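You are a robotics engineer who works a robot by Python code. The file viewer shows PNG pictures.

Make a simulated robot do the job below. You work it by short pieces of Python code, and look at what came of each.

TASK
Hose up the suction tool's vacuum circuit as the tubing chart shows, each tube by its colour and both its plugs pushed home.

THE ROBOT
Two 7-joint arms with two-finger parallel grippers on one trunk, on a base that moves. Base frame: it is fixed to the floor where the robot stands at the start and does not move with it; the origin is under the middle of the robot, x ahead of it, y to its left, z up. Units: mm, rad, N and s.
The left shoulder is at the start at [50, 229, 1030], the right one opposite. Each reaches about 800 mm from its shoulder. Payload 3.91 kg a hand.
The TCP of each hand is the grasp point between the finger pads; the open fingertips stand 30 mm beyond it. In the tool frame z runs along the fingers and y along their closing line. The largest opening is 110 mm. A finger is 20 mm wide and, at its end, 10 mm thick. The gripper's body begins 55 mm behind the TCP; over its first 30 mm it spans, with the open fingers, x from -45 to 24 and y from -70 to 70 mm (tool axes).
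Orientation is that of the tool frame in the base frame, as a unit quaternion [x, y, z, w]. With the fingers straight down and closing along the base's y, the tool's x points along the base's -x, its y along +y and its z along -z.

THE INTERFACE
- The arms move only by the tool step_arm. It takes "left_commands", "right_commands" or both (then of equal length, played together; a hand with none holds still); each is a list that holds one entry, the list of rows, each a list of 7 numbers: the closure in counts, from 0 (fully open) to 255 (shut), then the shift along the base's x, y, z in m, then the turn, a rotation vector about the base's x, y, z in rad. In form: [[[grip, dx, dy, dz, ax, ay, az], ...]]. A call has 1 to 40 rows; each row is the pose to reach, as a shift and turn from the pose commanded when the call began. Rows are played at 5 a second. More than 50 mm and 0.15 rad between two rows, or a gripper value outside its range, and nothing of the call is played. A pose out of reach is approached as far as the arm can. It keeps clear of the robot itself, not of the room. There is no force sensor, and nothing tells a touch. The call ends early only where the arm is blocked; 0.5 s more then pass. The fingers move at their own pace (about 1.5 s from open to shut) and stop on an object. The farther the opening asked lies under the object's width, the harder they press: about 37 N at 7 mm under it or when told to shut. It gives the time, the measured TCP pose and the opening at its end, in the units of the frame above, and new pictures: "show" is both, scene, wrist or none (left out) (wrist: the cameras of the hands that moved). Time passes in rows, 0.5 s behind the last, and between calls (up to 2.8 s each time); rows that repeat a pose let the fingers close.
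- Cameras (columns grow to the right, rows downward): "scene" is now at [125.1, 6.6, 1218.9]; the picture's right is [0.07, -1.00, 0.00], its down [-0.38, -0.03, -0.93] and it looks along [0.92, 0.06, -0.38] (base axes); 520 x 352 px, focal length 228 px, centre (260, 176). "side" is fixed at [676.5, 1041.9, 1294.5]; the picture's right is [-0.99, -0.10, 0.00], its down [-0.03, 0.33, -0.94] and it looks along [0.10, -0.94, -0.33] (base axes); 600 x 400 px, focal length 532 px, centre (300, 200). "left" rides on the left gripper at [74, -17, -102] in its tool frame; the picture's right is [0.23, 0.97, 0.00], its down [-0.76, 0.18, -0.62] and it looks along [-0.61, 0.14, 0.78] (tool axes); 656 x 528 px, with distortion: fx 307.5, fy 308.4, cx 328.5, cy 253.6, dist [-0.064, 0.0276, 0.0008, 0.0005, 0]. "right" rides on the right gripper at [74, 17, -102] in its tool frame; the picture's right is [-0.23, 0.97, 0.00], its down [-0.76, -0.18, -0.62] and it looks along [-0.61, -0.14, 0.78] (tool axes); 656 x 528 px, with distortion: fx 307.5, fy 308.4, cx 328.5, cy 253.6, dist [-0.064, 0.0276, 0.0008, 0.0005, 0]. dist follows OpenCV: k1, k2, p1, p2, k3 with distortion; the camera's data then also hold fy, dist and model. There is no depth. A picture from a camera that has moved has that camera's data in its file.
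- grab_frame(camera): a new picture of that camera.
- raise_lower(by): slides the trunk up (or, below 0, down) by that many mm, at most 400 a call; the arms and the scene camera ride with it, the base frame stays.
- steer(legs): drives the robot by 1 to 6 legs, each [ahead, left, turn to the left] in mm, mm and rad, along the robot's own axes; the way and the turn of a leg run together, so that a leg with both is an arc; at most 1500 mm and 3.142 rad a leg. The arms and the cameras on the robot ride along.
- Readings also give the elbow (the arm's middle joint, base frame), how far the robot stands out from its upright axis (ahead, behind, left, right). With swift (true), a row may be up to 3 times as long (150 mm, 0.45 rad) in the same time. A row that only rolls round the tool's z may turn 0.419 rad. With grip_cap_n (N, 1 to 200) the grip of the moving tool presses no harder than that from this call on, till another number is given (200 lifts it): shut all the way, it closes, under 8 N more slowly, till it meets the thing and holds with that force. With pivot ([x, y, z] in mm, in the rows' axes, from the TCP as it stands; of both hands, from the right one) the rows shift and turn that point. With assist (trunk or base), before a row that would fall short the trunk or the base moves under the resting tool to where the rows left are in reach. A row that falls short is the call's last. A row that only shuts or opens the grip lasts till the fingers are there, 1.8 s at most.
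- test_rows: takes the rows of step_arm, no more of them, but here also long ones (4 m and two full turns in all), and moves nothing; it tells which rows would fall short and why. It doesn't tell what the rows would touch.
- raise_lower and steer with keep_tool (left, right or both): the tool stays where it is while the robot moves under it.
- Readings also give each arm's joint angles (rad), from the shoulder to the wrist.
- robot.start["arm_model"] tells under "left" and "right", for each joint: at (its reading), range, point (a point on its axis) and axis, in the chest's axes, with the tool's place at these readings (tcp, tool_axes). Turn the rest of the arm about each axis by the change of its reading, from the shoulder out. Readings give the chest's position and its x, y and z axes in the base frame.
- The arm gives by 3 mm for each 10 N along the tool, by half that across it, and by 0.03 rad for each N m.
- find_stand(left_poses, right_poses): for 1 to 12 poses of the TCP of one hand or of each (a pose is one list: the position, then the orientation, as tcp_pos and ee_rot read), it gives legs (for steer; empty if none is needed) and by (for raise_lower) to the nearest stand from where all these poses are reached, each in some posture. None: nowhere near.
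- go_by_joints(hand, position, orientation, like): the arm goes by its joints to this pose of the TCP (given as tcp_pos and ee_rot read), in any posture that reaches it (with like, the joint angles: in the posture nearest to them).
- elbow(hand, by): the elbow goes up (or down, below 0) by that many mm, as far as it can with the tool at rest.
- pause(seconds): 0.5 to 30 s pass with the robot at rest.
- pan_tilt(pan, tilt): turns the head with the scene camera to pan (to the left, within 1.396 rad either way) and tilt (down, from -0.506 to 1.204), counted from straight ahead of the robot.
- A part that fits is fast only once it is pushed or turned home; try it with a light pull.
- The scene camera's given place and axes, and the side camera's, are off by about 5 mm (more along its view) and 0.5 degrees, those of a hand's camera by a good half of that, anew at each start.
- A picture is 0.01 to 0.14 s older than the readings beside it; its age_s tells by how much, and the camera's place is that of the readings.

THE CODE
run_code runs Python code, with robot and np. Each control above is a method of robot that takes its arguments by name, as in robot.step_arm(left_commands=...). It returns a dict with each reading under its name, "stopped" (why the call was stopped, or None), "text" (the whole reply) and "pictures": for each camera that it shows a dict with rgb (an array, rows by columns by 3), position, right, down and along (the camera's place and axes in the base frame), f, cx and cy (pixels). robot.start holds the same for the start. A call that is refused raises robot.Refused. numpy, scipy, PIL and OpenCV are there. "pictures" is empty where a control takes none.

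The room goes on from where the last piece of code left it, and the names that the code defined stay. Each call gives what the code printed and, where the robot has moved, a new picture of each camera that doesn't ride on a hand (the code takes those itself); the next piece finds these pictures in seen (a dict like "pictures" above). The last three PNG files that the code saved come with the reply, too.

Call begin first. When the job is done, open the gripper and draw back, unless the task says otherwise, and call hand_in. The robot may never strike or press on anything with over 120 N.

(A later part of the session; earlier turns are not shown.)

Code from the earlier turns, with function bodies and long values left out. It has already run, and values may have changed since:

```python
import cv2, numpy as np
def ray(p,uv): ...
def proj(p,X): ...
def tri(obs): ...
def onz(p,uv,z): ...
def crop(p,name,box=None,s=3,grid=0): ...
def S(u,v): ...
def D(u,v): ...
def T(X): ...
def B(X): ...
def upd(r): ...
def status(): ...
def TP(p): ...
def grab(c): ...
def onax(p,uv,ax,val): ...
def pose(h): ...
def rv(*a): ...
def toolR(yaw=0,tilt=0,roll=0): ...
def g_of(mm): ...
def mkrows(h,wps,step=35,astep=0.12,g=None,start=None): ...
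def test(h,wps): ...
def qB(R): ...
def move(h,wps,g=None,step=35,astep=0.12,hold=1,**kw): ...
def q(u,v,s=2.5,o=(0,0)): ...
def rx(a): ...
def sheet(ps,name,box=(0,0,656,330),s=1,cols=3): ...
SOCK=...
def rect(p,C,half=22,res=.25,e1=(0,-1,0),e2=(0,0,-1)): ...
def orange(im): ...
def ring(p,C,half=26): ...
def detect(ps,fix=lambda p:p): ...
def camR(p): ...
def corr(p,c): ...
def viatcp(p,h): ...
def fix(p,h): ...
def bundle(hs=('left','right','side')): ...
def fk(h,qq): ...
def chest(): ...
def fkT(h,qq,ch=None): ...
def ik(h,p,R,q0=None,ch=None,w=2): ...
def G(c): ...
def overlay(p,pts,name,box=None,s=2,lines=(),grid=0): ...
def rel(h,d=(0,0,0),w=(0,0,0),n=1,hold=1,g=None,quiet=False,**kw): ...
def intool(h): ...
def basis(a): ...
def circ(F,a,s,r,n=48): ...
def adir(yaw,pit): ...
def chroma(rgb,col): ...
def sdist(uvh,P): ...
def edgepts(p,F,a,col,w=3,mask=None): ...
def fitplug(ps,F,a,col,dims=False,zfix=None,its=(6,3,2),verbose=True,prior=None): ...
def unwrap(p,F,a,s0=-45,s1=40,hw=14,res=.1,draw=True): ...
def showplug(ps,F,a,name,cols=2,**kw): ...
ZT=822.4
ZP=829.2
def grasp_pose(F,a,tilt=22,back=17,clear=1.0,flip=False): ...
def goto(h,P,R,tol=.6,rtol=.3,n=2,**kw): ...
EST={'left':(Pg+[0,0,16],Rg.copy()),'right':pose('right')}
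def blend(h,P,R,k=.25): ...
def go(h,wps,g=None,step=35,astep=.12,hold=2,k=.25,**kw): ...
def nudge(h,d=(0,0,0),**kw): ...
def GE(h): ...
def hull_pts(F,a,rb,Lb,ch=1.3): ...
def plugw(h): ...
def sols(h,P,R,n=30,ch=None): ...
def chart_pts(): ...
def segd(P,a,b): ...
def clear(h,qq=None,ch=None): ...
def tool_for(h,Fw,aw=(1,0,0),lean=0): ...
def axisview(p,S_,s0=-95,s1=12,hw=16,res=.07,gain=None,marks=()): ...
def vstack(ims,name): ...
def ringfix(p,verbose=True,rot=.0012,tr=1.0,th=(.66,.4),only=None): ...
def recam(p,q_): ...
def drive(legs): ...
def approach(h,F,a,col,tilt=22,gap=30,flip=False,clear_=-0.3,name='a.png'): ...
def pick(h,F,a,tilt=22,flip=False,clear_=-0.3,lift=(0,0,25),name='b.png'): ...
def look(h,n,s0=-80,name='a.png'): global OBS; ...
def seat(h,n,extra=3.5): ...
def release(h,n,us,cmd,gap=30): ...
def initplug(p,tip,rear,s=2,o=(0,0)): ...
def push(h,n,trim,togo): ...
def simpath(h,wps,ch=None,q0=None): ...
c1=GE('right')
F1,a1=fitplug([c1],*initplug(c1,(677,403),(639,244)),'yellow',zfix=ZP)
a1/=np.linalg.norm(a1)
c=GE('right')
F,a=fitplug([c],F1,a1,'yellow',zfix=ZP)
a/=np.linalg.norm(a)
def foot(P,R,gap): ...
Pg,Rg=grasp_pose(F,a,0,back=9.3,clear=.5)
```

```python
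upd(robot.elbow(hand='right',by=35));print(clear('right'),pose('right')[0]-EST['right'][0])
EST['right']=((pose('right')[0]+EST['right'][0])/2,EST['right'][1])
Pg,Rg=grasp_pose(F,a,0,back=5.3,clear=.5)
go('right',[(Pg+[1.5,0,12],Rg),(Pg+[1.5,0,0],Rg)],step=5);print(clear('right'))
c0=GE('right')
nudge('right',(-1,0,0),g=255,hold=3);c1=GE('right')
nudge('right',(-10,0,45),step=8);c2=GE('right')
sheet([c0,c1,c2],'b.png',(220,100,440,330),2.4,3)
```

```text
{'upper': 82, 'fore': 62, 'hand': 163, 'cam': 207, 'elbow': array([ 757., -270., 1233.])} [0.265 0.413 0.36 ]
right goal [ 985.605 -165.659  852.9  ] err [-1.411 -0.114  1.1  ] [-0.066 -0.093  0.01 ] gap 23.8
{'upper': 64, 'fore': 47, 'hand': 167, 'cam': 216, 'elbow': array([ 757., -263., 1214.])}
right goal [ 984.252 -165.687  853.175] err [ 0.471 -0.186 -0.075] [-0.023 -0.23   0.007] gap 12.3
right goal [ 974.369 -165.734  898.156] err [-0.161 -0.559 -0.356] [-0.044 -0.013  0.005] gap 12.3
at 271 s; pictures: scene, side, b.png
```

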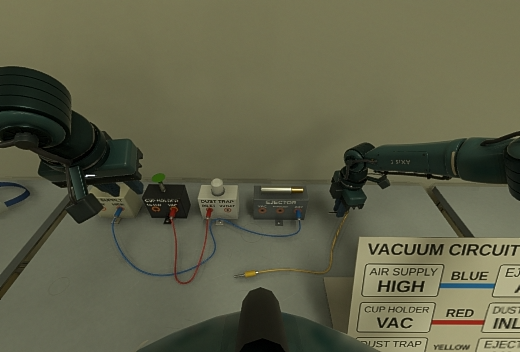

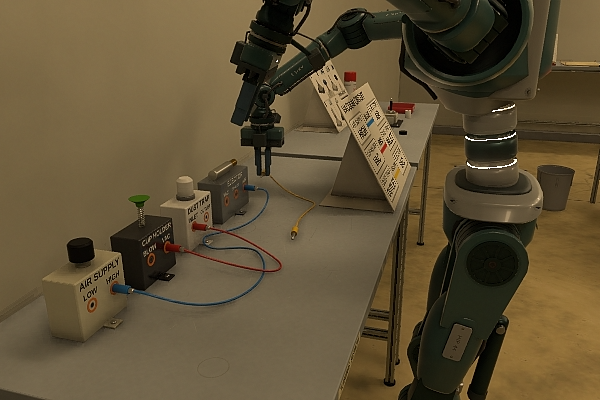

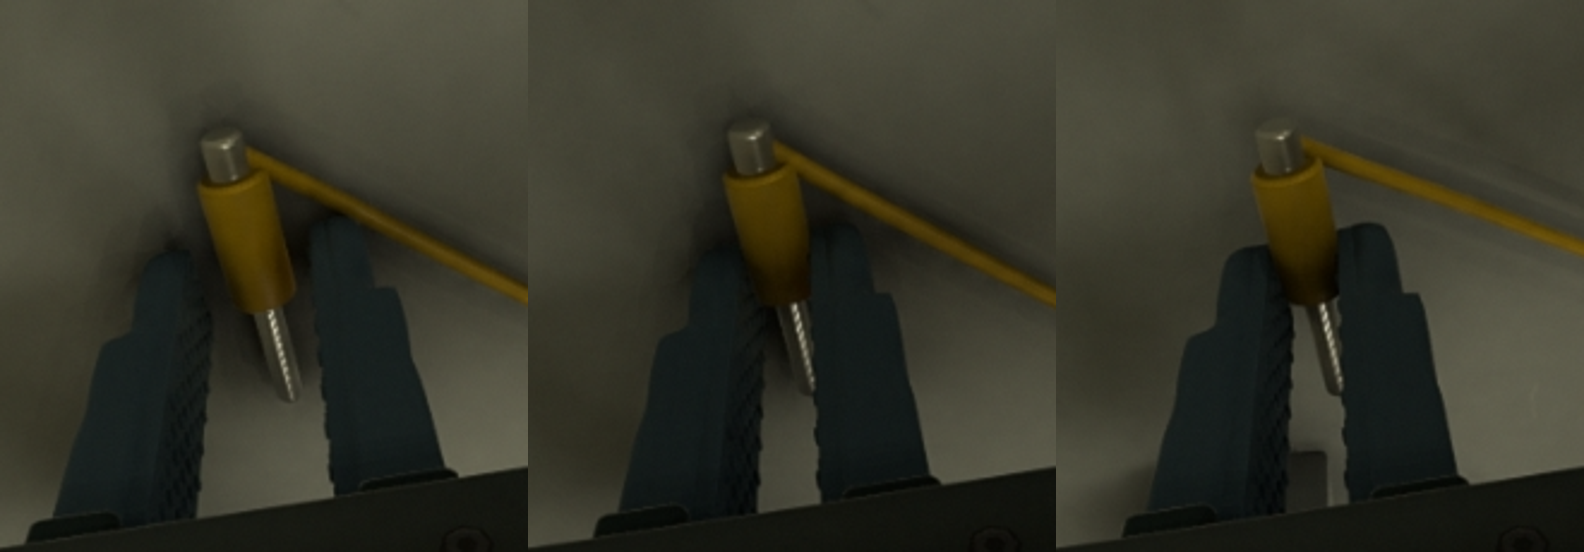

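```python
go('right',[((950,-150,945),toolR(98,0)),((925,-120,945),toolR(98,0))],step=15);print(clear('right'))
drive([[0,190,0]])
go('right',((860,120,900),toolR(95,0)),step=12);print(clear('right'))
crop(GE('right'),'a.png',(0,0,656,330),2)
crop(G('scene'),'b.png',(240,150,500,320),4)
```

```text
right goal [ 925. -120.  945.] err [-0.63   0.843 -1.2  ] [-0.04  -0.253  0.113] gap 12.3
{'upper': 142, 'fore': 92, 'hand': 104, 'cam': 128, 'elbow': array([ 745., -300., 1293.])}
t 275.4 base(table) [425.142 267.68 ] 0.001 chest z 1275.8 out [559.0, 295.0, 557.0, 457.0]
left tcp [ 815.218  507.231 1143.7  ] gap 30.1 elbow [ 606.074  759.071 1374.7  ] q [2.255, 1.059, -2.155, 2.337, -1.703, 1.299, -1.723]
right tcp [924.88   69.017 943.4  ] gap 12.3 elbow [ 743.126 -113.425 1291.   ] q [1.679, 0.565, -2.206, 1.506, -1.424, 1.002, 2.302]
right goal [860. 120. 900.] err [-0.116  0.737  1.8  ] [ 0.344 -0.115 -0.132] gap 12.2
{'upper': 110, 'fore': 83, 'hand': 173, 'cam': 143, 'elbow': array([ 751., -103., 1261.])}
at 278 s; pictures: scene, side, a.png, b.png
```

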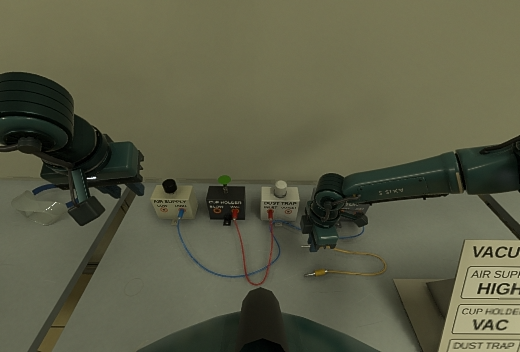

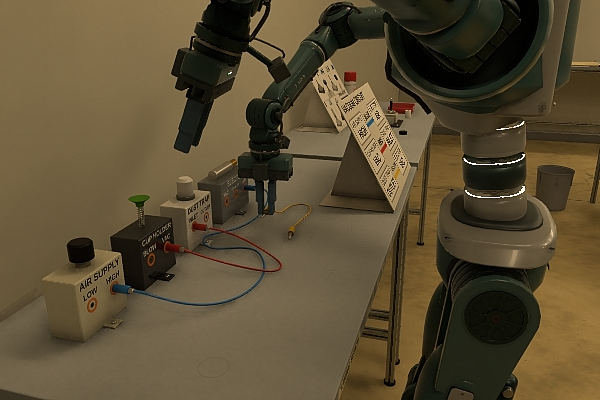

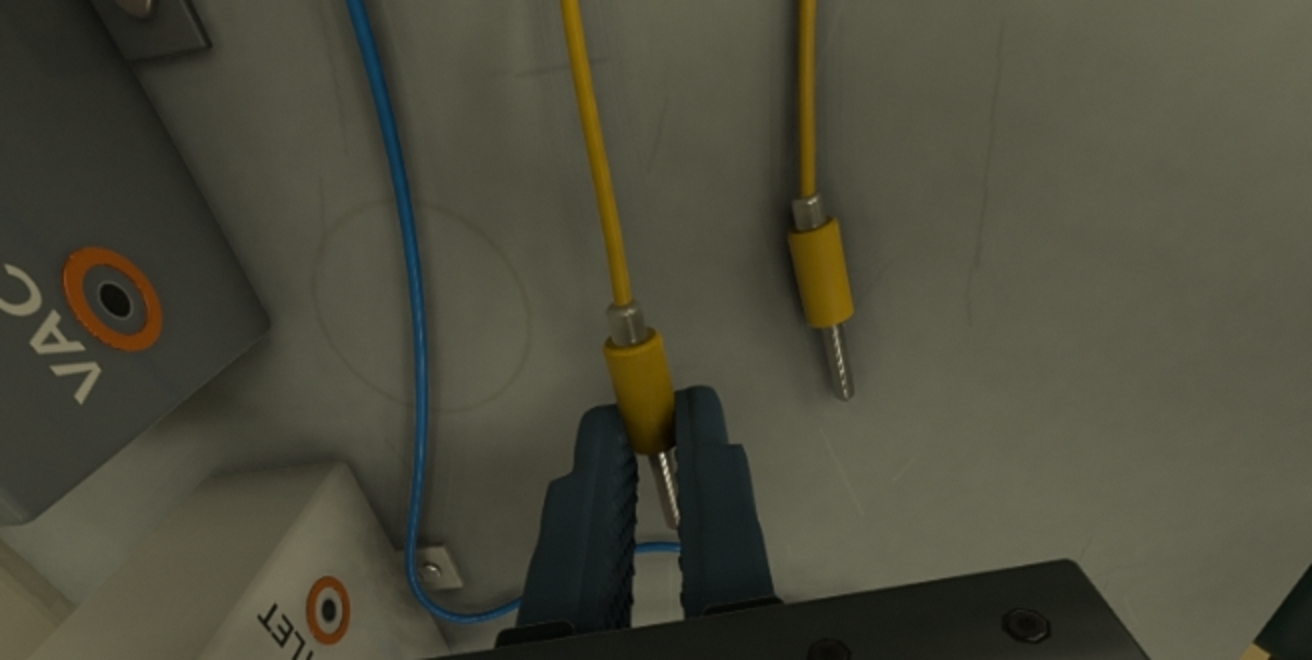

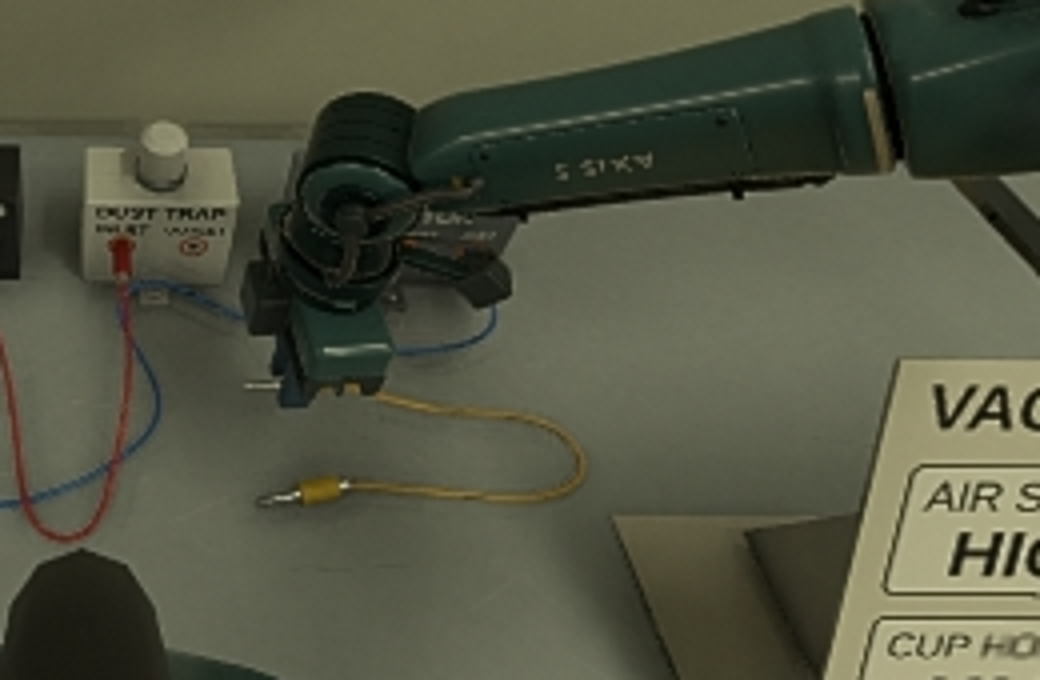

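```python
go('right',[((865,125,870),toolR(85,0)),((865,125,853.2),toolR(85,0))],step=8);print(clear('right'))
nudge('right',g=g_of(30),hold=1)
go('right',[((865,125,900),None),((900,60,1030),toolR(85,15))],step=25)
go('right',((915,-20,1090),toolR(82,28)),g=0,step=25);print(clear('right'))
drive([[0,-110,0]]);print(clear('right'))
upd(robot.raise_lower(by=-45))
for h in EST: EST[h]=pose(h)
print(clear('right'));status()
wps=[((850,250,1020),toolR(50,15)),((860,125,940),toolR(85,12))]
test('left',wps);simpath('left',wps+[((864,103,853),toolR(85,22))])
```

```text
right goal [865.  125.  853.2] err [-0.15   0.577  1.   ] [ 0.009 -0.162  0.021] gap 12.2
{'upper': 70, 'fore': 56, 'hand': 185, 'cam': 162, 'elbow': array([ 752.,  -88., 1221.])}
right goal [864.963 125.144 853.45 ] err [-0.211  0.414  0.65 ] [ 0.006 -0.121  0.016] gap 30.5
right goal [ 900.   60. 1030.] err [ 1.329 -2.4   -0.2  ] [ 0.018 -0.127  0.192] gap 30.5
right goal [ 915.  -20. 1090.] err [ 0.049 -0.11   0.4  ] [-0.22  -0.116  0.302] gap 109.6
{'upper': 176, 'fore': 135, 'hand': 109, 'cam': 106, 'elbow': array([ 631., -230., 1293.])}
t 286.7 base(table) [423.092 157.451] 0.008 chest z 1285.6 out [561.0, 295.0, 557.0, 561.0]
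left tcp [ 815.466  397.757 1145.   ] gap 30.1 elbow [ 609.916  650.5   1379.8  ] q [2.236, 1.058, -2.166, 2.34, -1.731, 1.286, -1.71]
right tcp [ 917.229 -131.654 1090.4  ] gap 109.6 elbow [ 630.954 -340.275 1291.1  ] q [1.646, 1.112, -1.758, 1.6, -1.121, 1.182, 2.086]
{'upper': 176, 'fore': 135, 'hand': 102, 'cam': 106, 'elbow': array([ 631., -341., 1293.])}
{'upper': 138, 'fore': 90, 'hand': 94, 'cam': 93, 'elbow': array([ 632., -340., 1248.])}
t 287.8 base(table) [423.032 157.236] 0.008 chest z 1239.9 out [561.0, 295.0, 557.0, 561.0]
left tcp [ 814.021  398.901 1099.9  ] gap 30.1 elbow [ 607.496  648.806 1336.8  ] q [2.243, 1.056, -2.171, 2.34, -1.728, 1.283, -1.71]
right tcp [ 915.606 -130.645 1045.   ] gap 109.6 elbow [ 631.729 -342.162 1246.4  ] q [1.648, 1.112, -1.758, 1.6, -1.121, 1.182, 2.086]
every row is in reach
[ 850  250 1020] 0.0 [ 1.91  0.35 -2.07  1.9  -1.57  1.3  -0.79] {'upper': 506, 'fore': 277, 'hand': 269, 'cam': 230, 'elbow': array([ 756.,  478., 1329.])}
[860 125 940] 0.0 [ 1.64 -0.07 -2.04  1.35 -1.45  1.32 -0.28] {'upper': 405, 'fore': 152, 'hand': 147, 'cam': 147, 'elbow': array([ 781.,  348., 1252.])}
[864 103 853] 0.0 [ 1.4  -0.33 -2.18  0.92 -1.51  1.39 -0.36] {'upper': 309, 'fore': 112, 'hand': 107, 'cam': 171, 'elbow': array([ 755.,  271., 1179.])}
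at 288 s; pictures: scene, side
```

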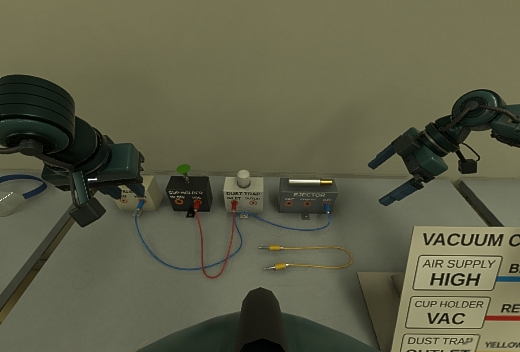

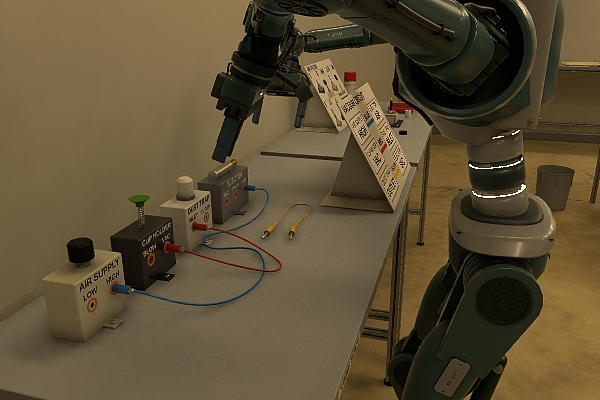

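```python
drive([[0,-50,0]]);print(clear('right'))
wps=[((850,250,1020),toolR(50,15)),((860,125,940),toolR(85,12))]
go('left',wps,step=25,k=.4);print(clear('left'))
c1=GE('left');crop(c1,'a.png',(0,0,656,330),2,50)
```

```text
t 289.3 base(table) [421.421 108.528] 0.007 chest z 1240.6 out [561.0, 295.0, 557.0, 561.0]
left tcp [ 815.485  349.57  1100.4  ] gap 30.1 elbow [ 610.977  602.721 1336.6  ] q [2.243, 1.056, -2.171, 2.34, -1.728, 1.283, -1.71]
right tcp [ 916.856 -179.917 1044.7  ] gap 109.6 elbow [ 628.737 -388.49  1246.5  ] q [1.646, 1.112, -1.758, 1.6, -1.121, 1.182, 2.086]
{'upper': 138, 'fore': 90, 'hand': 94, 'cam': 92, 'elbow': array([ 632., -390., 1248.])}
left goal [860. 125. 940.] err [-1.245  1.528 -0.8  ] [-0.036  0.055 -0.064] gap 30.1
{'upper': 406, 'fore': 154, 'hand': 149, 'cam': 148, 'elbow': array([ 781.,  348., 1258.])}
at 293 s; pictures: scene, side, a.png
```

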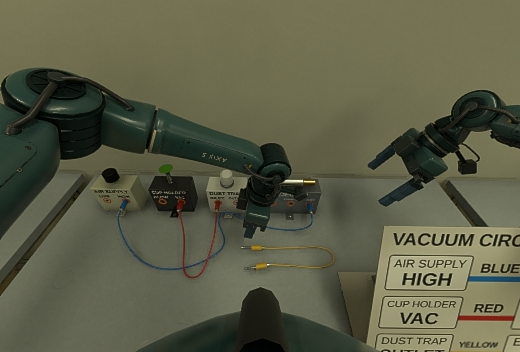

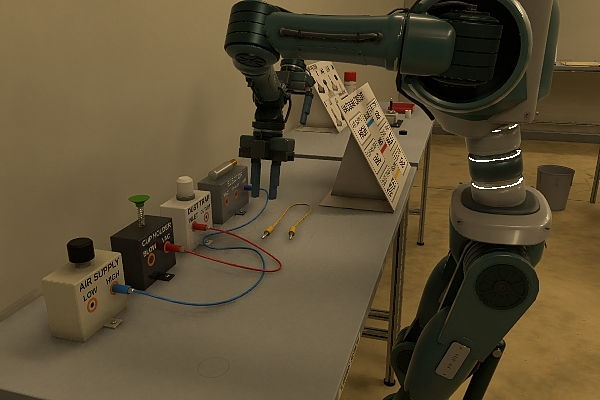

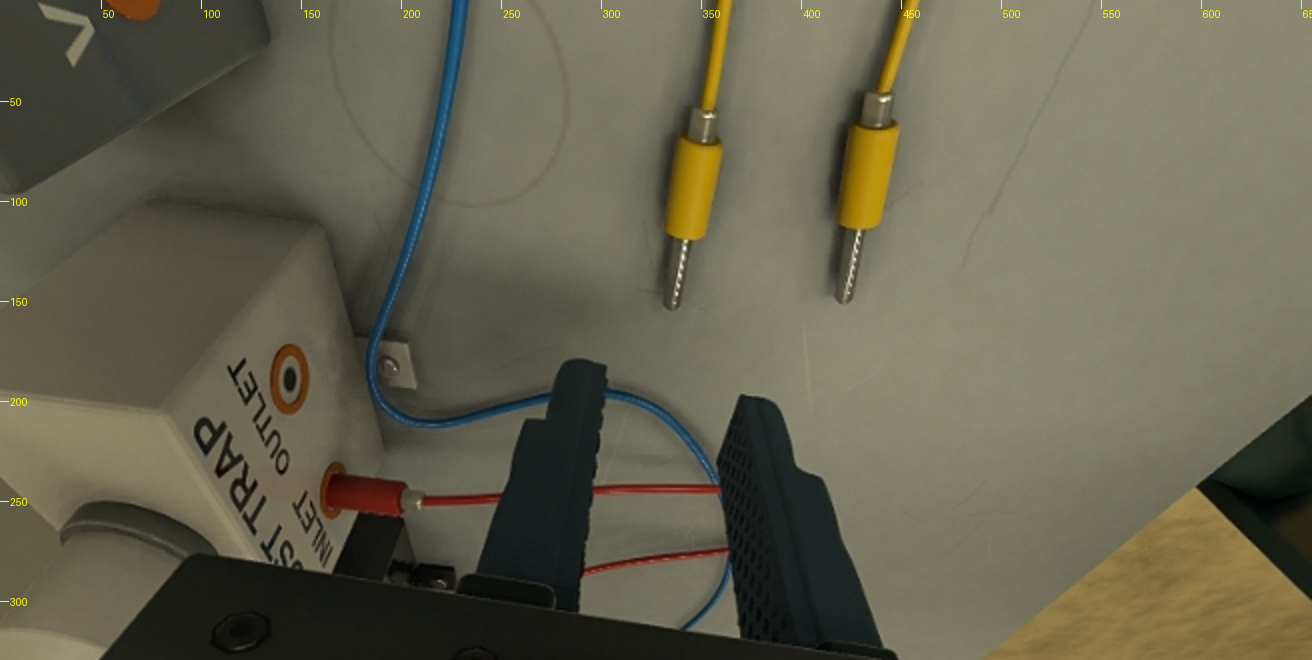

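```python
F1,a1=fitplug([c1],*initplug(c1,(672,308),(706,110)),'yellow',zfix=ZP);a1[2]=0;a1/=np.linalg.norm(a1)
F,a=approach('left',F1,a1,'yellow');print(clear('left'))
d=F-F1;print('diff along/across',d@a1,np.cross(a1,d)[2])
if np.linalg.norm(d)<5:
    F2=F-a1*(d@a1)*.7;F2[2]=ZP
    pick('left',F2,(a+a1)/np.linalg.norm(a+a1),lift=(0,0,40))
status()
```

```text
len 64.01298963864573
F [857.02  126.631 829.061] yaw,pitch [90.087 -0.533] dims [ 6.646 28.001] n [123] mad 0.14
left goal [857.057 101.649 875.662] err [-0.119  2.315 -0.062] [-0.078  0.285  0.086] gap 30.1
F [856.161 124.646 829.187] yaw,pitch [90.289 -0.034] dims [ 6.625 28.001] n [119] mad 0.24
{'upper': 324, 'fore': 107, 'hand': 102, 'cam': 164, 'elbow': array([ 775.,  278., 1207.])}
diff along/across -1.9839733995640927 0.861955018059454
left goal [856.24  101.053 853.662] err [ 1.583 -0.584  2.638] [-0.029 -0.221  0.051] gap 30.1
left goal [856.636 100.907 854.321] err [ 1.089 -0.457  1.879] [-0.022 -0.166  0.038] gap 12.4
left goal [856.909 100.793 894.791] err [-0.612  0.194  1.209] [-0.001 -0.283 -0.002] gap 12.4
(array([-13.893,   0.   ,  32.703]), array([-0.927,  0.   ,  0.374]))
t 299.1 base(table) [421.361 108.313] 0.007 chest z 1241.2 out [561.0, 295.0, 295.0, 561.0]
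left tcp [856.297 100.986 896.   ] gap 12.4 elbow [ 778.334  284.052 1215.6  ] q [1.515, -0.126, -2.094, 1.239, -1.534, 1.438, -0.195]
right tcp [ 916.916 -179.701 1044.8  ] gap 109.6 elbow [ 632.162 -389.86  1249.7  ] q [1.642, 1.112, -1.759, 1.6, -1.122, 1.178, 2.084]
at 299 s; pictures: scene, side, a.png, b.png
```

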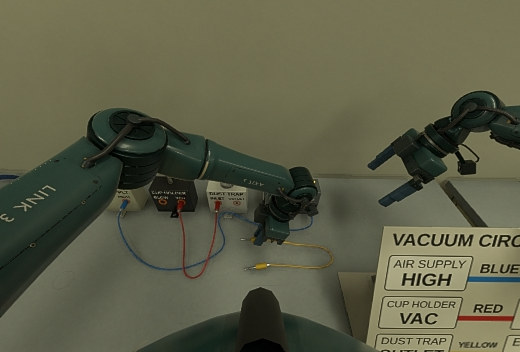

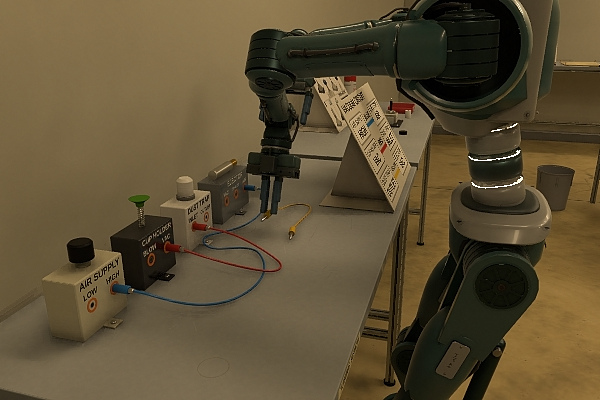

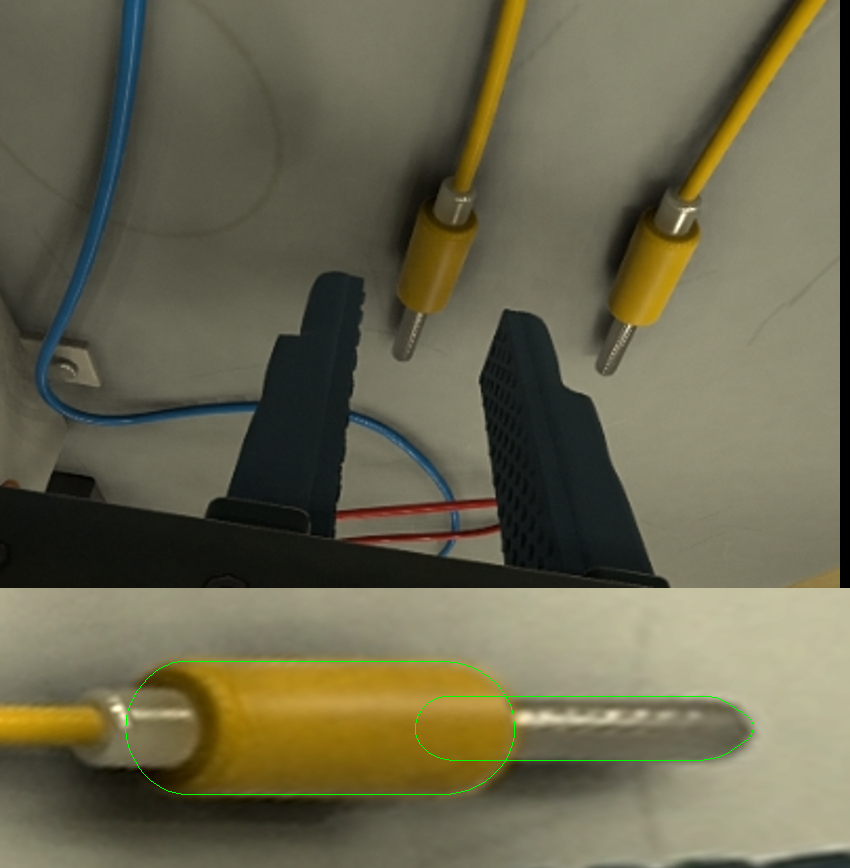

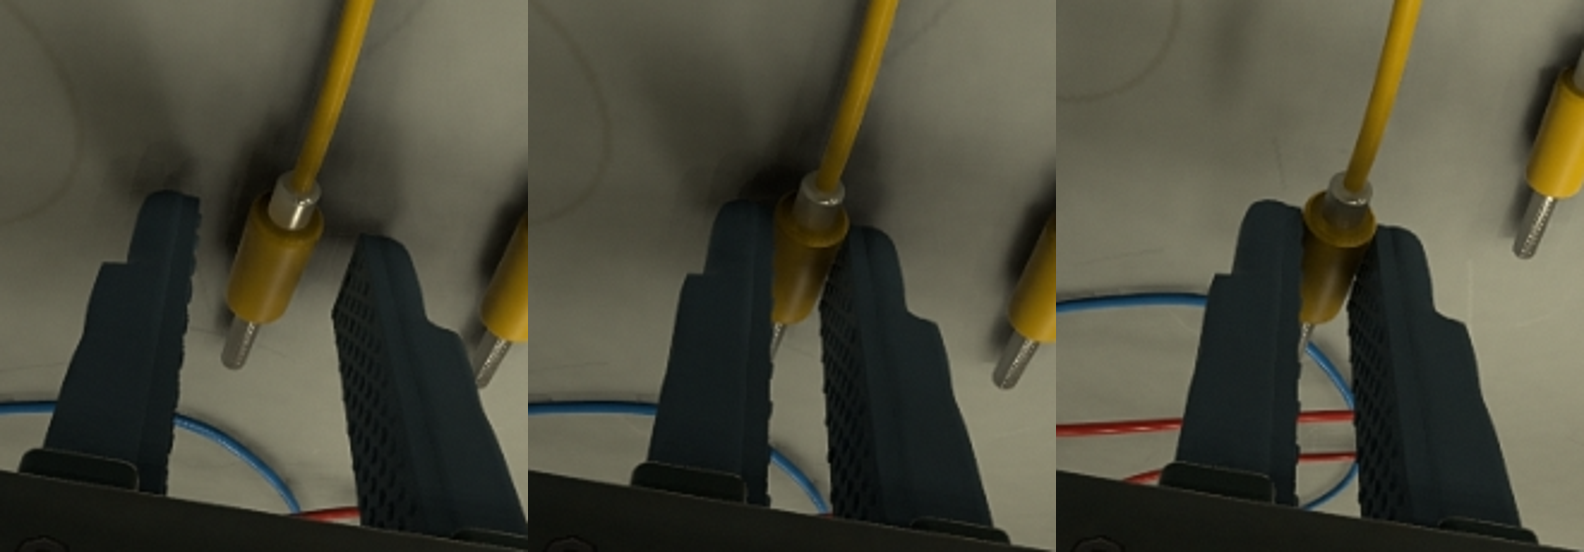

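```python
P,R=tool_for('left',SOCK['eVAC']-[50,0,0]);P=P+[0,-.5,1.]
wps=[((875,95,905),toolR(45,22)),((890,75,900),toolR(5,22)),(P,R)]
simpath('left',wps)
go('left',wps,step=15,astep=.08);print(clear('left'))
wps=[((910,-130,1010),toolR(82,28)),((900,-100,975),toolR(80,30))]
simpath('right',wps)
go('right',wps[:1],step=20);print(clear('right'))
if clear('right')['fore']<55: upd(robot.elbow(hand='right',by=30));print(clear('right'))
go('right',wps[1:],step=20);print(clear('right'))
OBS,_=ringfix(GE('right'),tr=1.5,only=['OUTLET','eVAC','EXH'])
own=look('left','eVAC',-90,'a.png')
```

```text
[875  95 905] 0.0 [ 1.62 -0.09 -2.16  1.45 -1.74  1.25 -0.74] {'upper': 352, 'fore': 96, 'hand': 91, 'cam': 114, 'elbow': array([ 781.,  294., 1244.])}
[890  75 900] 0.0 [ 1.66 -0.05 -2.23  1.53 -1.9   0.98 -1.28] {'upper': 369, 'fore': 116, 'hand': 111, 'cam': 132, 'elbow': array([ 783.,  307., 1256.])}
[903.  69. 896.] 0.0 [ 1.64 -0.05 -2.23  1.48 -1.89  0.93 -1.4 ] {'upper': 366, 'fore': 121, 'hand': 116, 'cam': 140, 'elbow': array([ 783.,  305., 1251.])}
left goal [903.153  68.802 896.449] err [ 1.432  0.843 -0.149] [ 0.244 -0.107  0.202] gap 12.4
{'upper': 366, 'fore': 121, 'hand': 116, 'cam': 141, 'elbow': array([ 783.,  308., 1244.])}
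[ 910 -130 1010] 0.0 [ 1.59  1.04 -1.79  1.68 -1.19  1.04  2.21] {'upper': 120, 'fore': 69, 'hand': 84, 'cam': 84, 'elbow': array([ 651., -379., 1240.])}
[ 900 -100  975] 0.0 [ 1.52  1.01 -1.82  1.73 -1.25  0.89  2.3 ] {'upper': 105, 'fore': 41, 'hand': 69, 'cam': 82, 'elbow': array([ 659., -373., 1227.])}
right goal [ 910. -130. 1010.] err [-0.031  1.618  2.8  ] [-0.22  -0.116  0.302] gap 109.6
{'upper': 120, 'fore': 69, 'hand': 84, 'cam': 85, 'elbow': array([ 651., -379., 1239.])}
right goal [ 900. -100.  975.] err [0.641 1.179 2.2  ] [-0.168  0.148  0.316] gap 109.6
{'upper': 104, 'fore': 42, 'hand': 71, 'cam': 83, 'elbow': array([ 659., -373., 1226.])}
rings ['eVAC', 'EXH'] cam shift [ 0.024 -0.449  2.114] rot [ 0.029 -0.009  0.018] rms 0.1
at 307 s; pictures: scene, side, a.png
```

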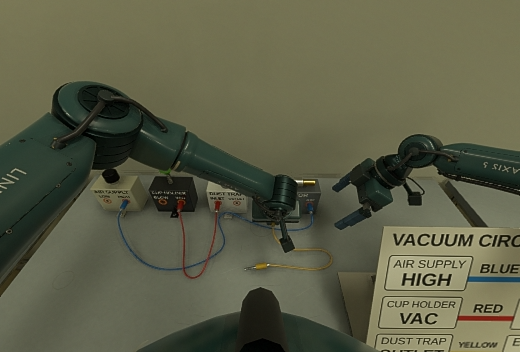

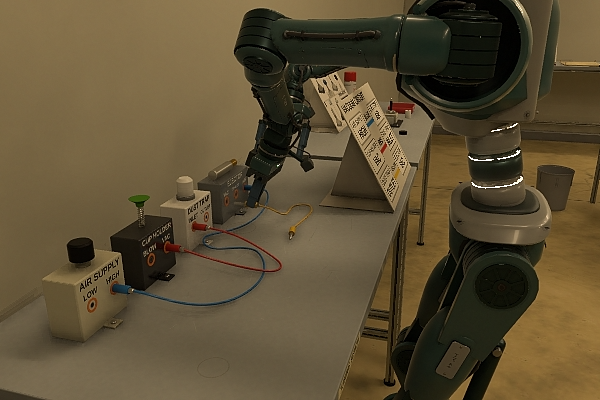

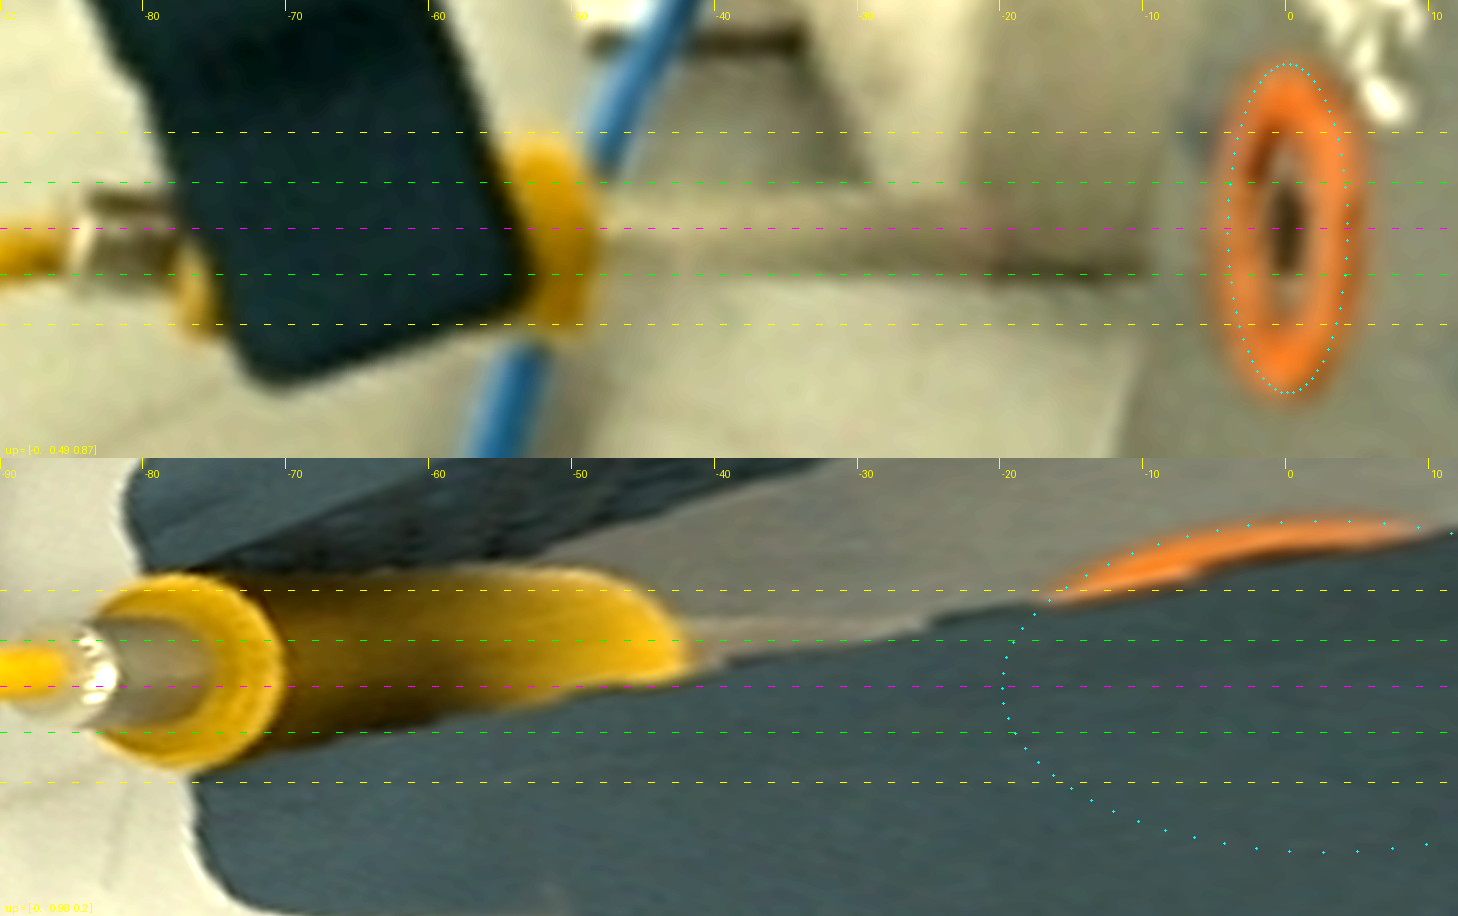

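```python
nudge('left',(16,-1.4,1.3),step=4,k=0)
own=look('left','eVAC',-75)
```

```text
left goal [919.511  67.613 897.712] err [ 0.047 -0.041 -2.612] [ 0.183 -0.08   0.151] gap 12.4
at 308 s; pictures: scene, side, a.png
```

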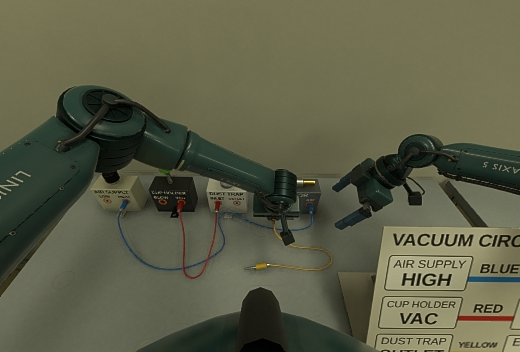

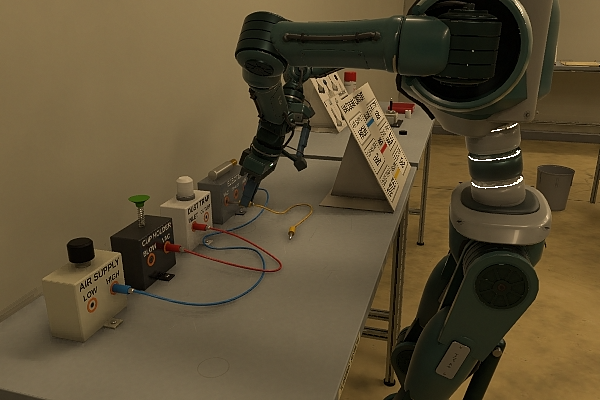

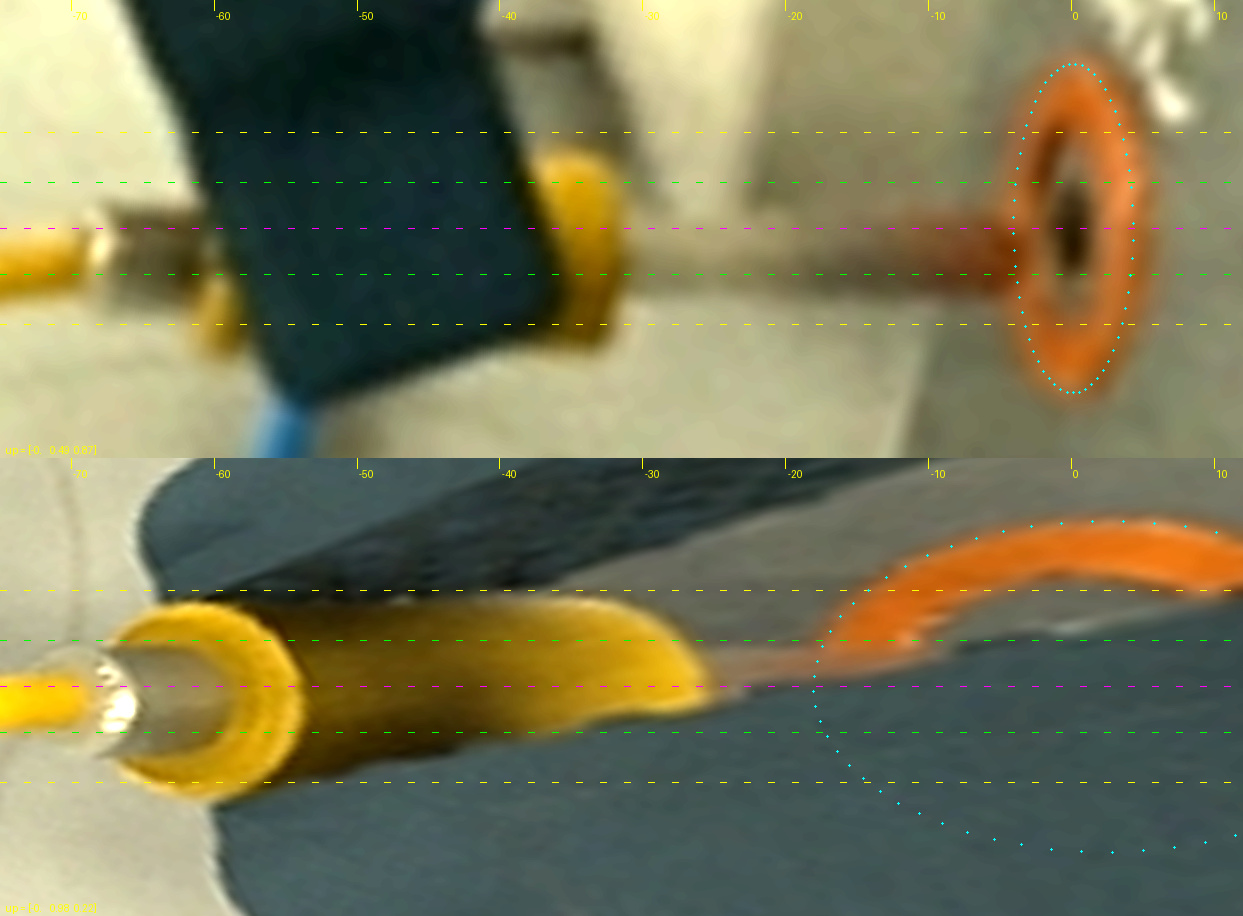

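```python
nudge('left',(1,.2,1.4),step=4,k=0)
own=look('left','eVAC',-75)
```

```text
left goal [920.511  67.813 899.112] err [-0.424 -0.342 -0.612] [ 0.183 -0.08   0.151] gap 12.4
at 309 s; pictures: scene, side, a.png
```

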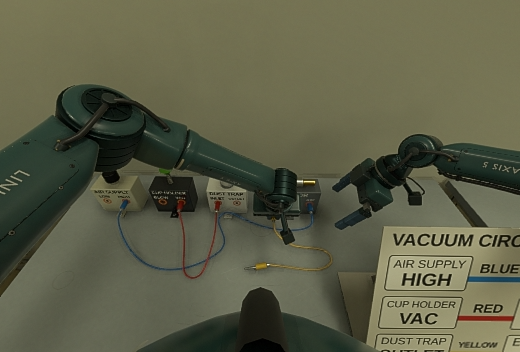

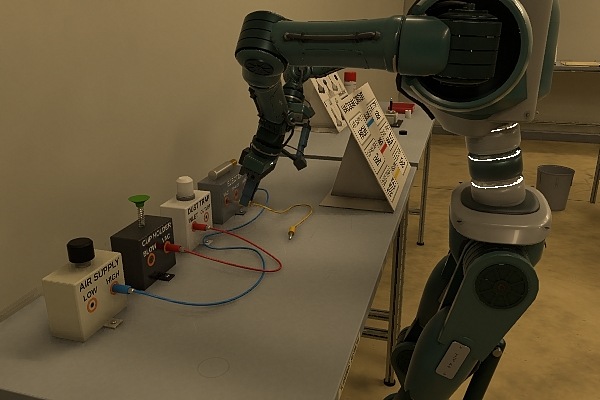

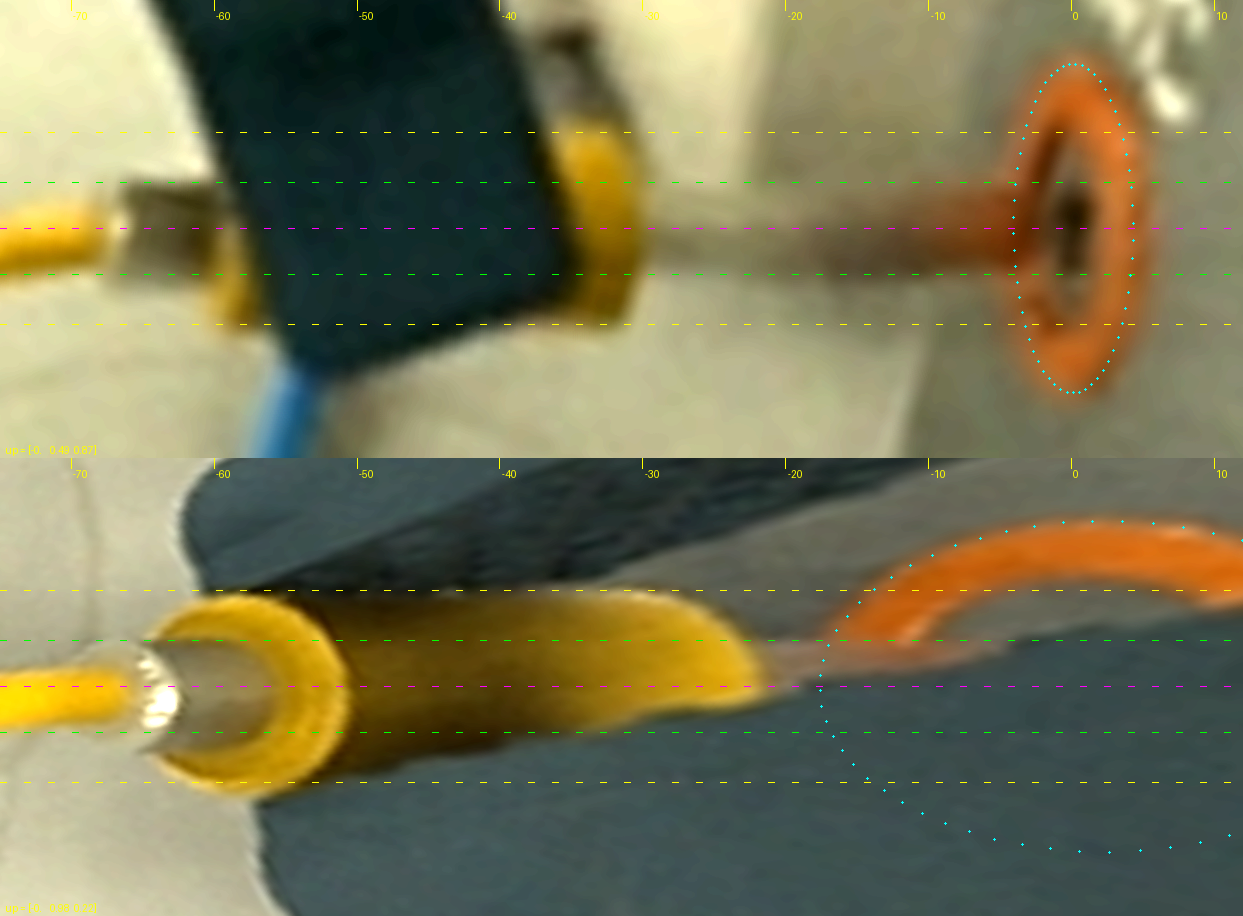

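```python
if push('left','eVAC',(0,-.1),32.2):
    us,cmd=seat('left','eVAC',2.5)
```

```text
left goal [921.511  67.813 899.012] err [-0.928  0.773 -1.512] [ 0.183 -0.08   0.151] gap 12.4
left goal [937.711  67.813 899.012] err [-0.91   0.674 -0.512] [-0.064  0.37  -0.002] gap 12.4
lag 0.9095009406368035
left goal [956.211  67.813 899.012] err [-5.068  1.84  -1.112] [0.206 0.622 0.284] gap 12.4
left goal [958.711  67.813 899.012] err [-5.505 -1.426 -0.512] [0.195 0.734 0.282] gap 12.4
left goal [959.911  67.813 899.012] err [-6.607 -1.407 -0.412] [0.195 0.734 0.282] gap 12.4
stop at 953.2058895590602 953.3040424610213 cmd 959.910555665139
at 318 s; pictures: scene, side, a.png
```

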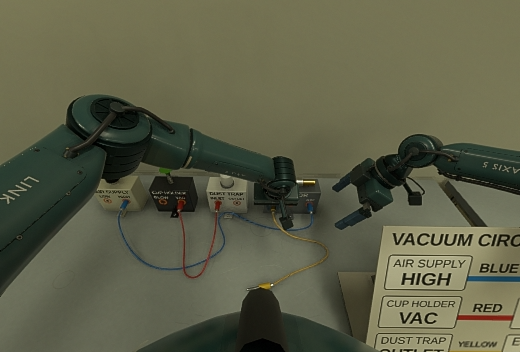

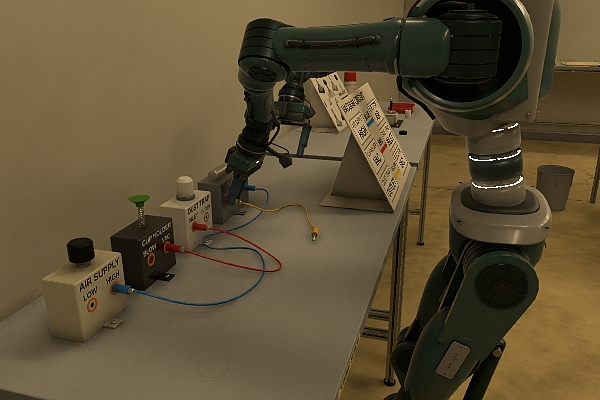

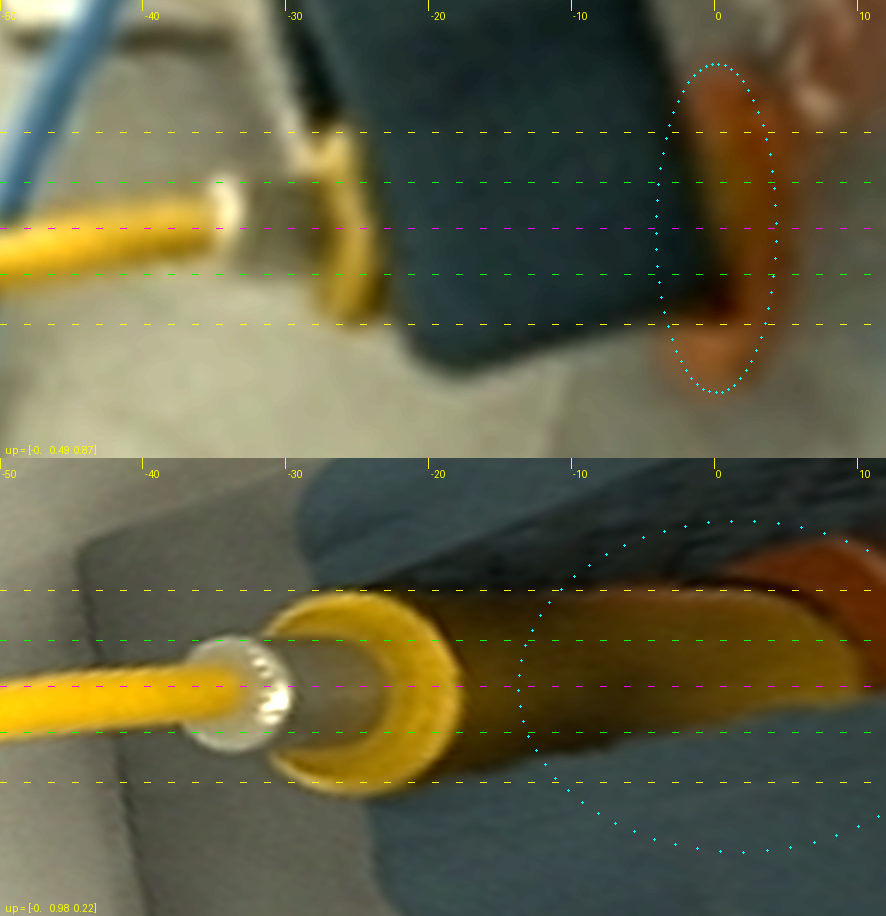

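```python
release('left','eVAC',us,cmd)
sc=TP(robot.grab_frame(camera='scene')['pictures']['scene']);print(onz(sc,(247,290),ZP),onz(sc,(273,284),ZP))
wps=[((890,100,980),toolR(10,22)),((810,130,970),toolR(70,15)),((760,115,940),toolR(110,10))]
simpath('left',wps+[((755,90,853),toolR(112,22))]);test('left',wps)
```

```text
left goal [951.255  67.813 899.012] err [ 1.659 -0.974 -1.012] [-0.131 -0.111 -0.026] gap 12.4
pull test: tcp 952.9139270987266 stop 953.2549660100408
left goal [958.911  67.813 899.012] err [-5.664 -1.112 -0.512] [0.149 0.503 0.04 ] gap 12.4
left goal [953.855  67.813 899.012] err [-0.824 -1.053 -0.812] [0.071 0.135 0.014] gap 12.4
left goal [953.855  67.813 899.012] err [ 0.716  0.98  -1.612] [0.071 0.135 0.014] gap 30.7
left goal [942.803  68.009 926.427] err [ 0.543 -0.691 -0.627] [0.054 0.101 0.01 ] gap 30.7
[750.48  140.575 829.2  ] [764.728  78.11  829.2  ]
[890 100 980] 0.0 [ 1.81  0.08 -2.11  1.69 -1.79  1.11 -1.28] {'upper': 418, 'fore': 148, 'hand': 140, 'cam': 131, 'elbow': array([ 777.,  346., 1305.])}
[810 130 970] 0.0 [ 1.81  0.07 -2.1   1.77 -1.5   1.28 -0.3 ] {'upper': 417, 'fore': 137, 'hand': 130, 'cam': 104, 'elbow': array([ 777.,  343., 1306.])}
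[760 115 940] 0.0 [ 1.74  0.06 -2.11  1.81 -1.43  1.17  0.43] {'upper': 408, 'fore': 126, 'hand': 120, 'cam': 118, 'elbow': array([ 781.,  340., 1284.])}
[755  90 853] 0.0 [ 1.49 -0.18 -2.22  1.42 -1.39  1.29  0.36] {'upper': 313, 'fore': 69, 'hand': 64, 'cam': 127, 'elbow': array([ 773.,  267., 1207.])}
every row is in reach
at 324 s; pictures: scene, side, b.png
```

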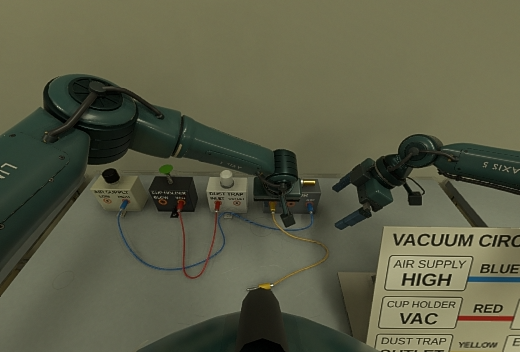

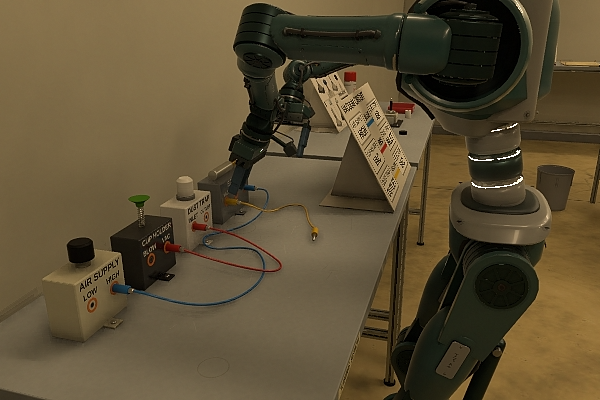

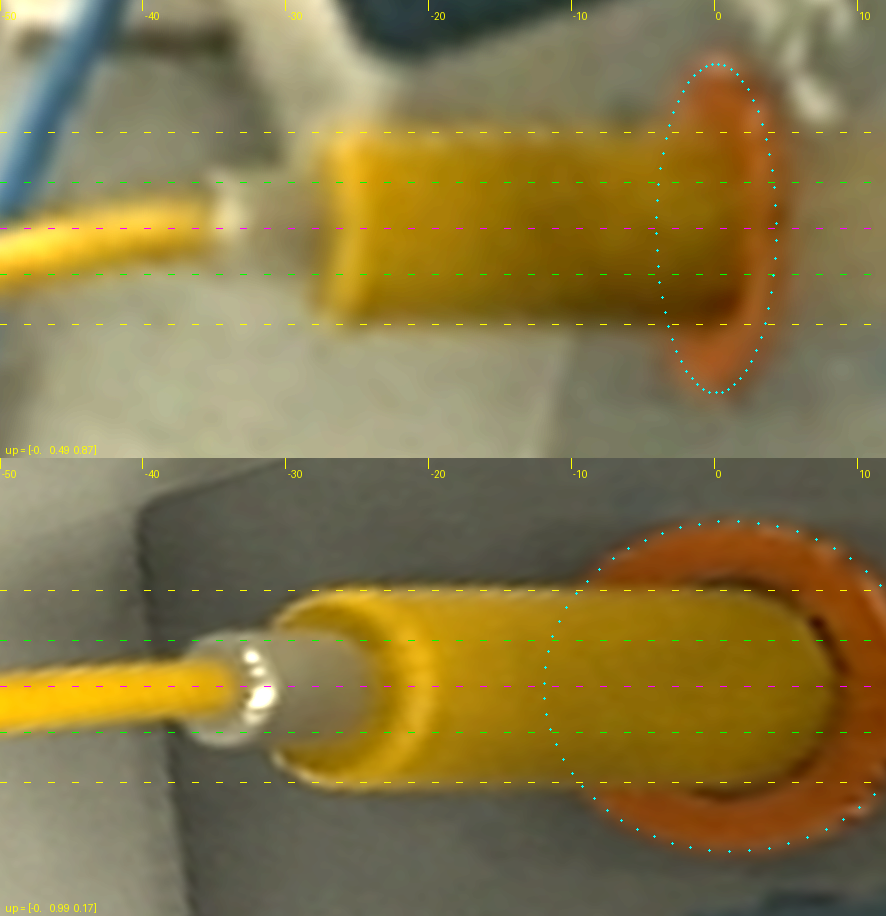

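```python
go('right',((915,-140,1020),toolR(82,28)),step=20);print(clear('right'))
wps=[((890,100,980),toolR(10,22)),((810,130,970),toolR(70,15)),((760,115,940),toolR(105,10))]
go('left',wps,step=25,k=.4);print(clear('left'))
c1=GE('left');crop(c1,'a.png',(0,0,656,330),2,50)
```

```text
right goal [ 915. -140. 1020.] err [1.134 0.899 0.1  ] [ 0.135 -0.185 -0.06 ] gap 109.6
{'upper': 122, 'fore': 75, 'hand': 90, 'cam': 88, 'elbow': array([ 648., -379., 1241.])}
left goal [760. 115. 940.] err [-0.579 -0.498 -1.7  ] [0.143 0.063 0.346] gap 30.7
{'upper': 407, 'fore': 123, 'hand': 118, 'cam': 111, 'elbow': array([ 782.,  345., 1270.])}
at 330 s; pictures: scene, side, a.png
```

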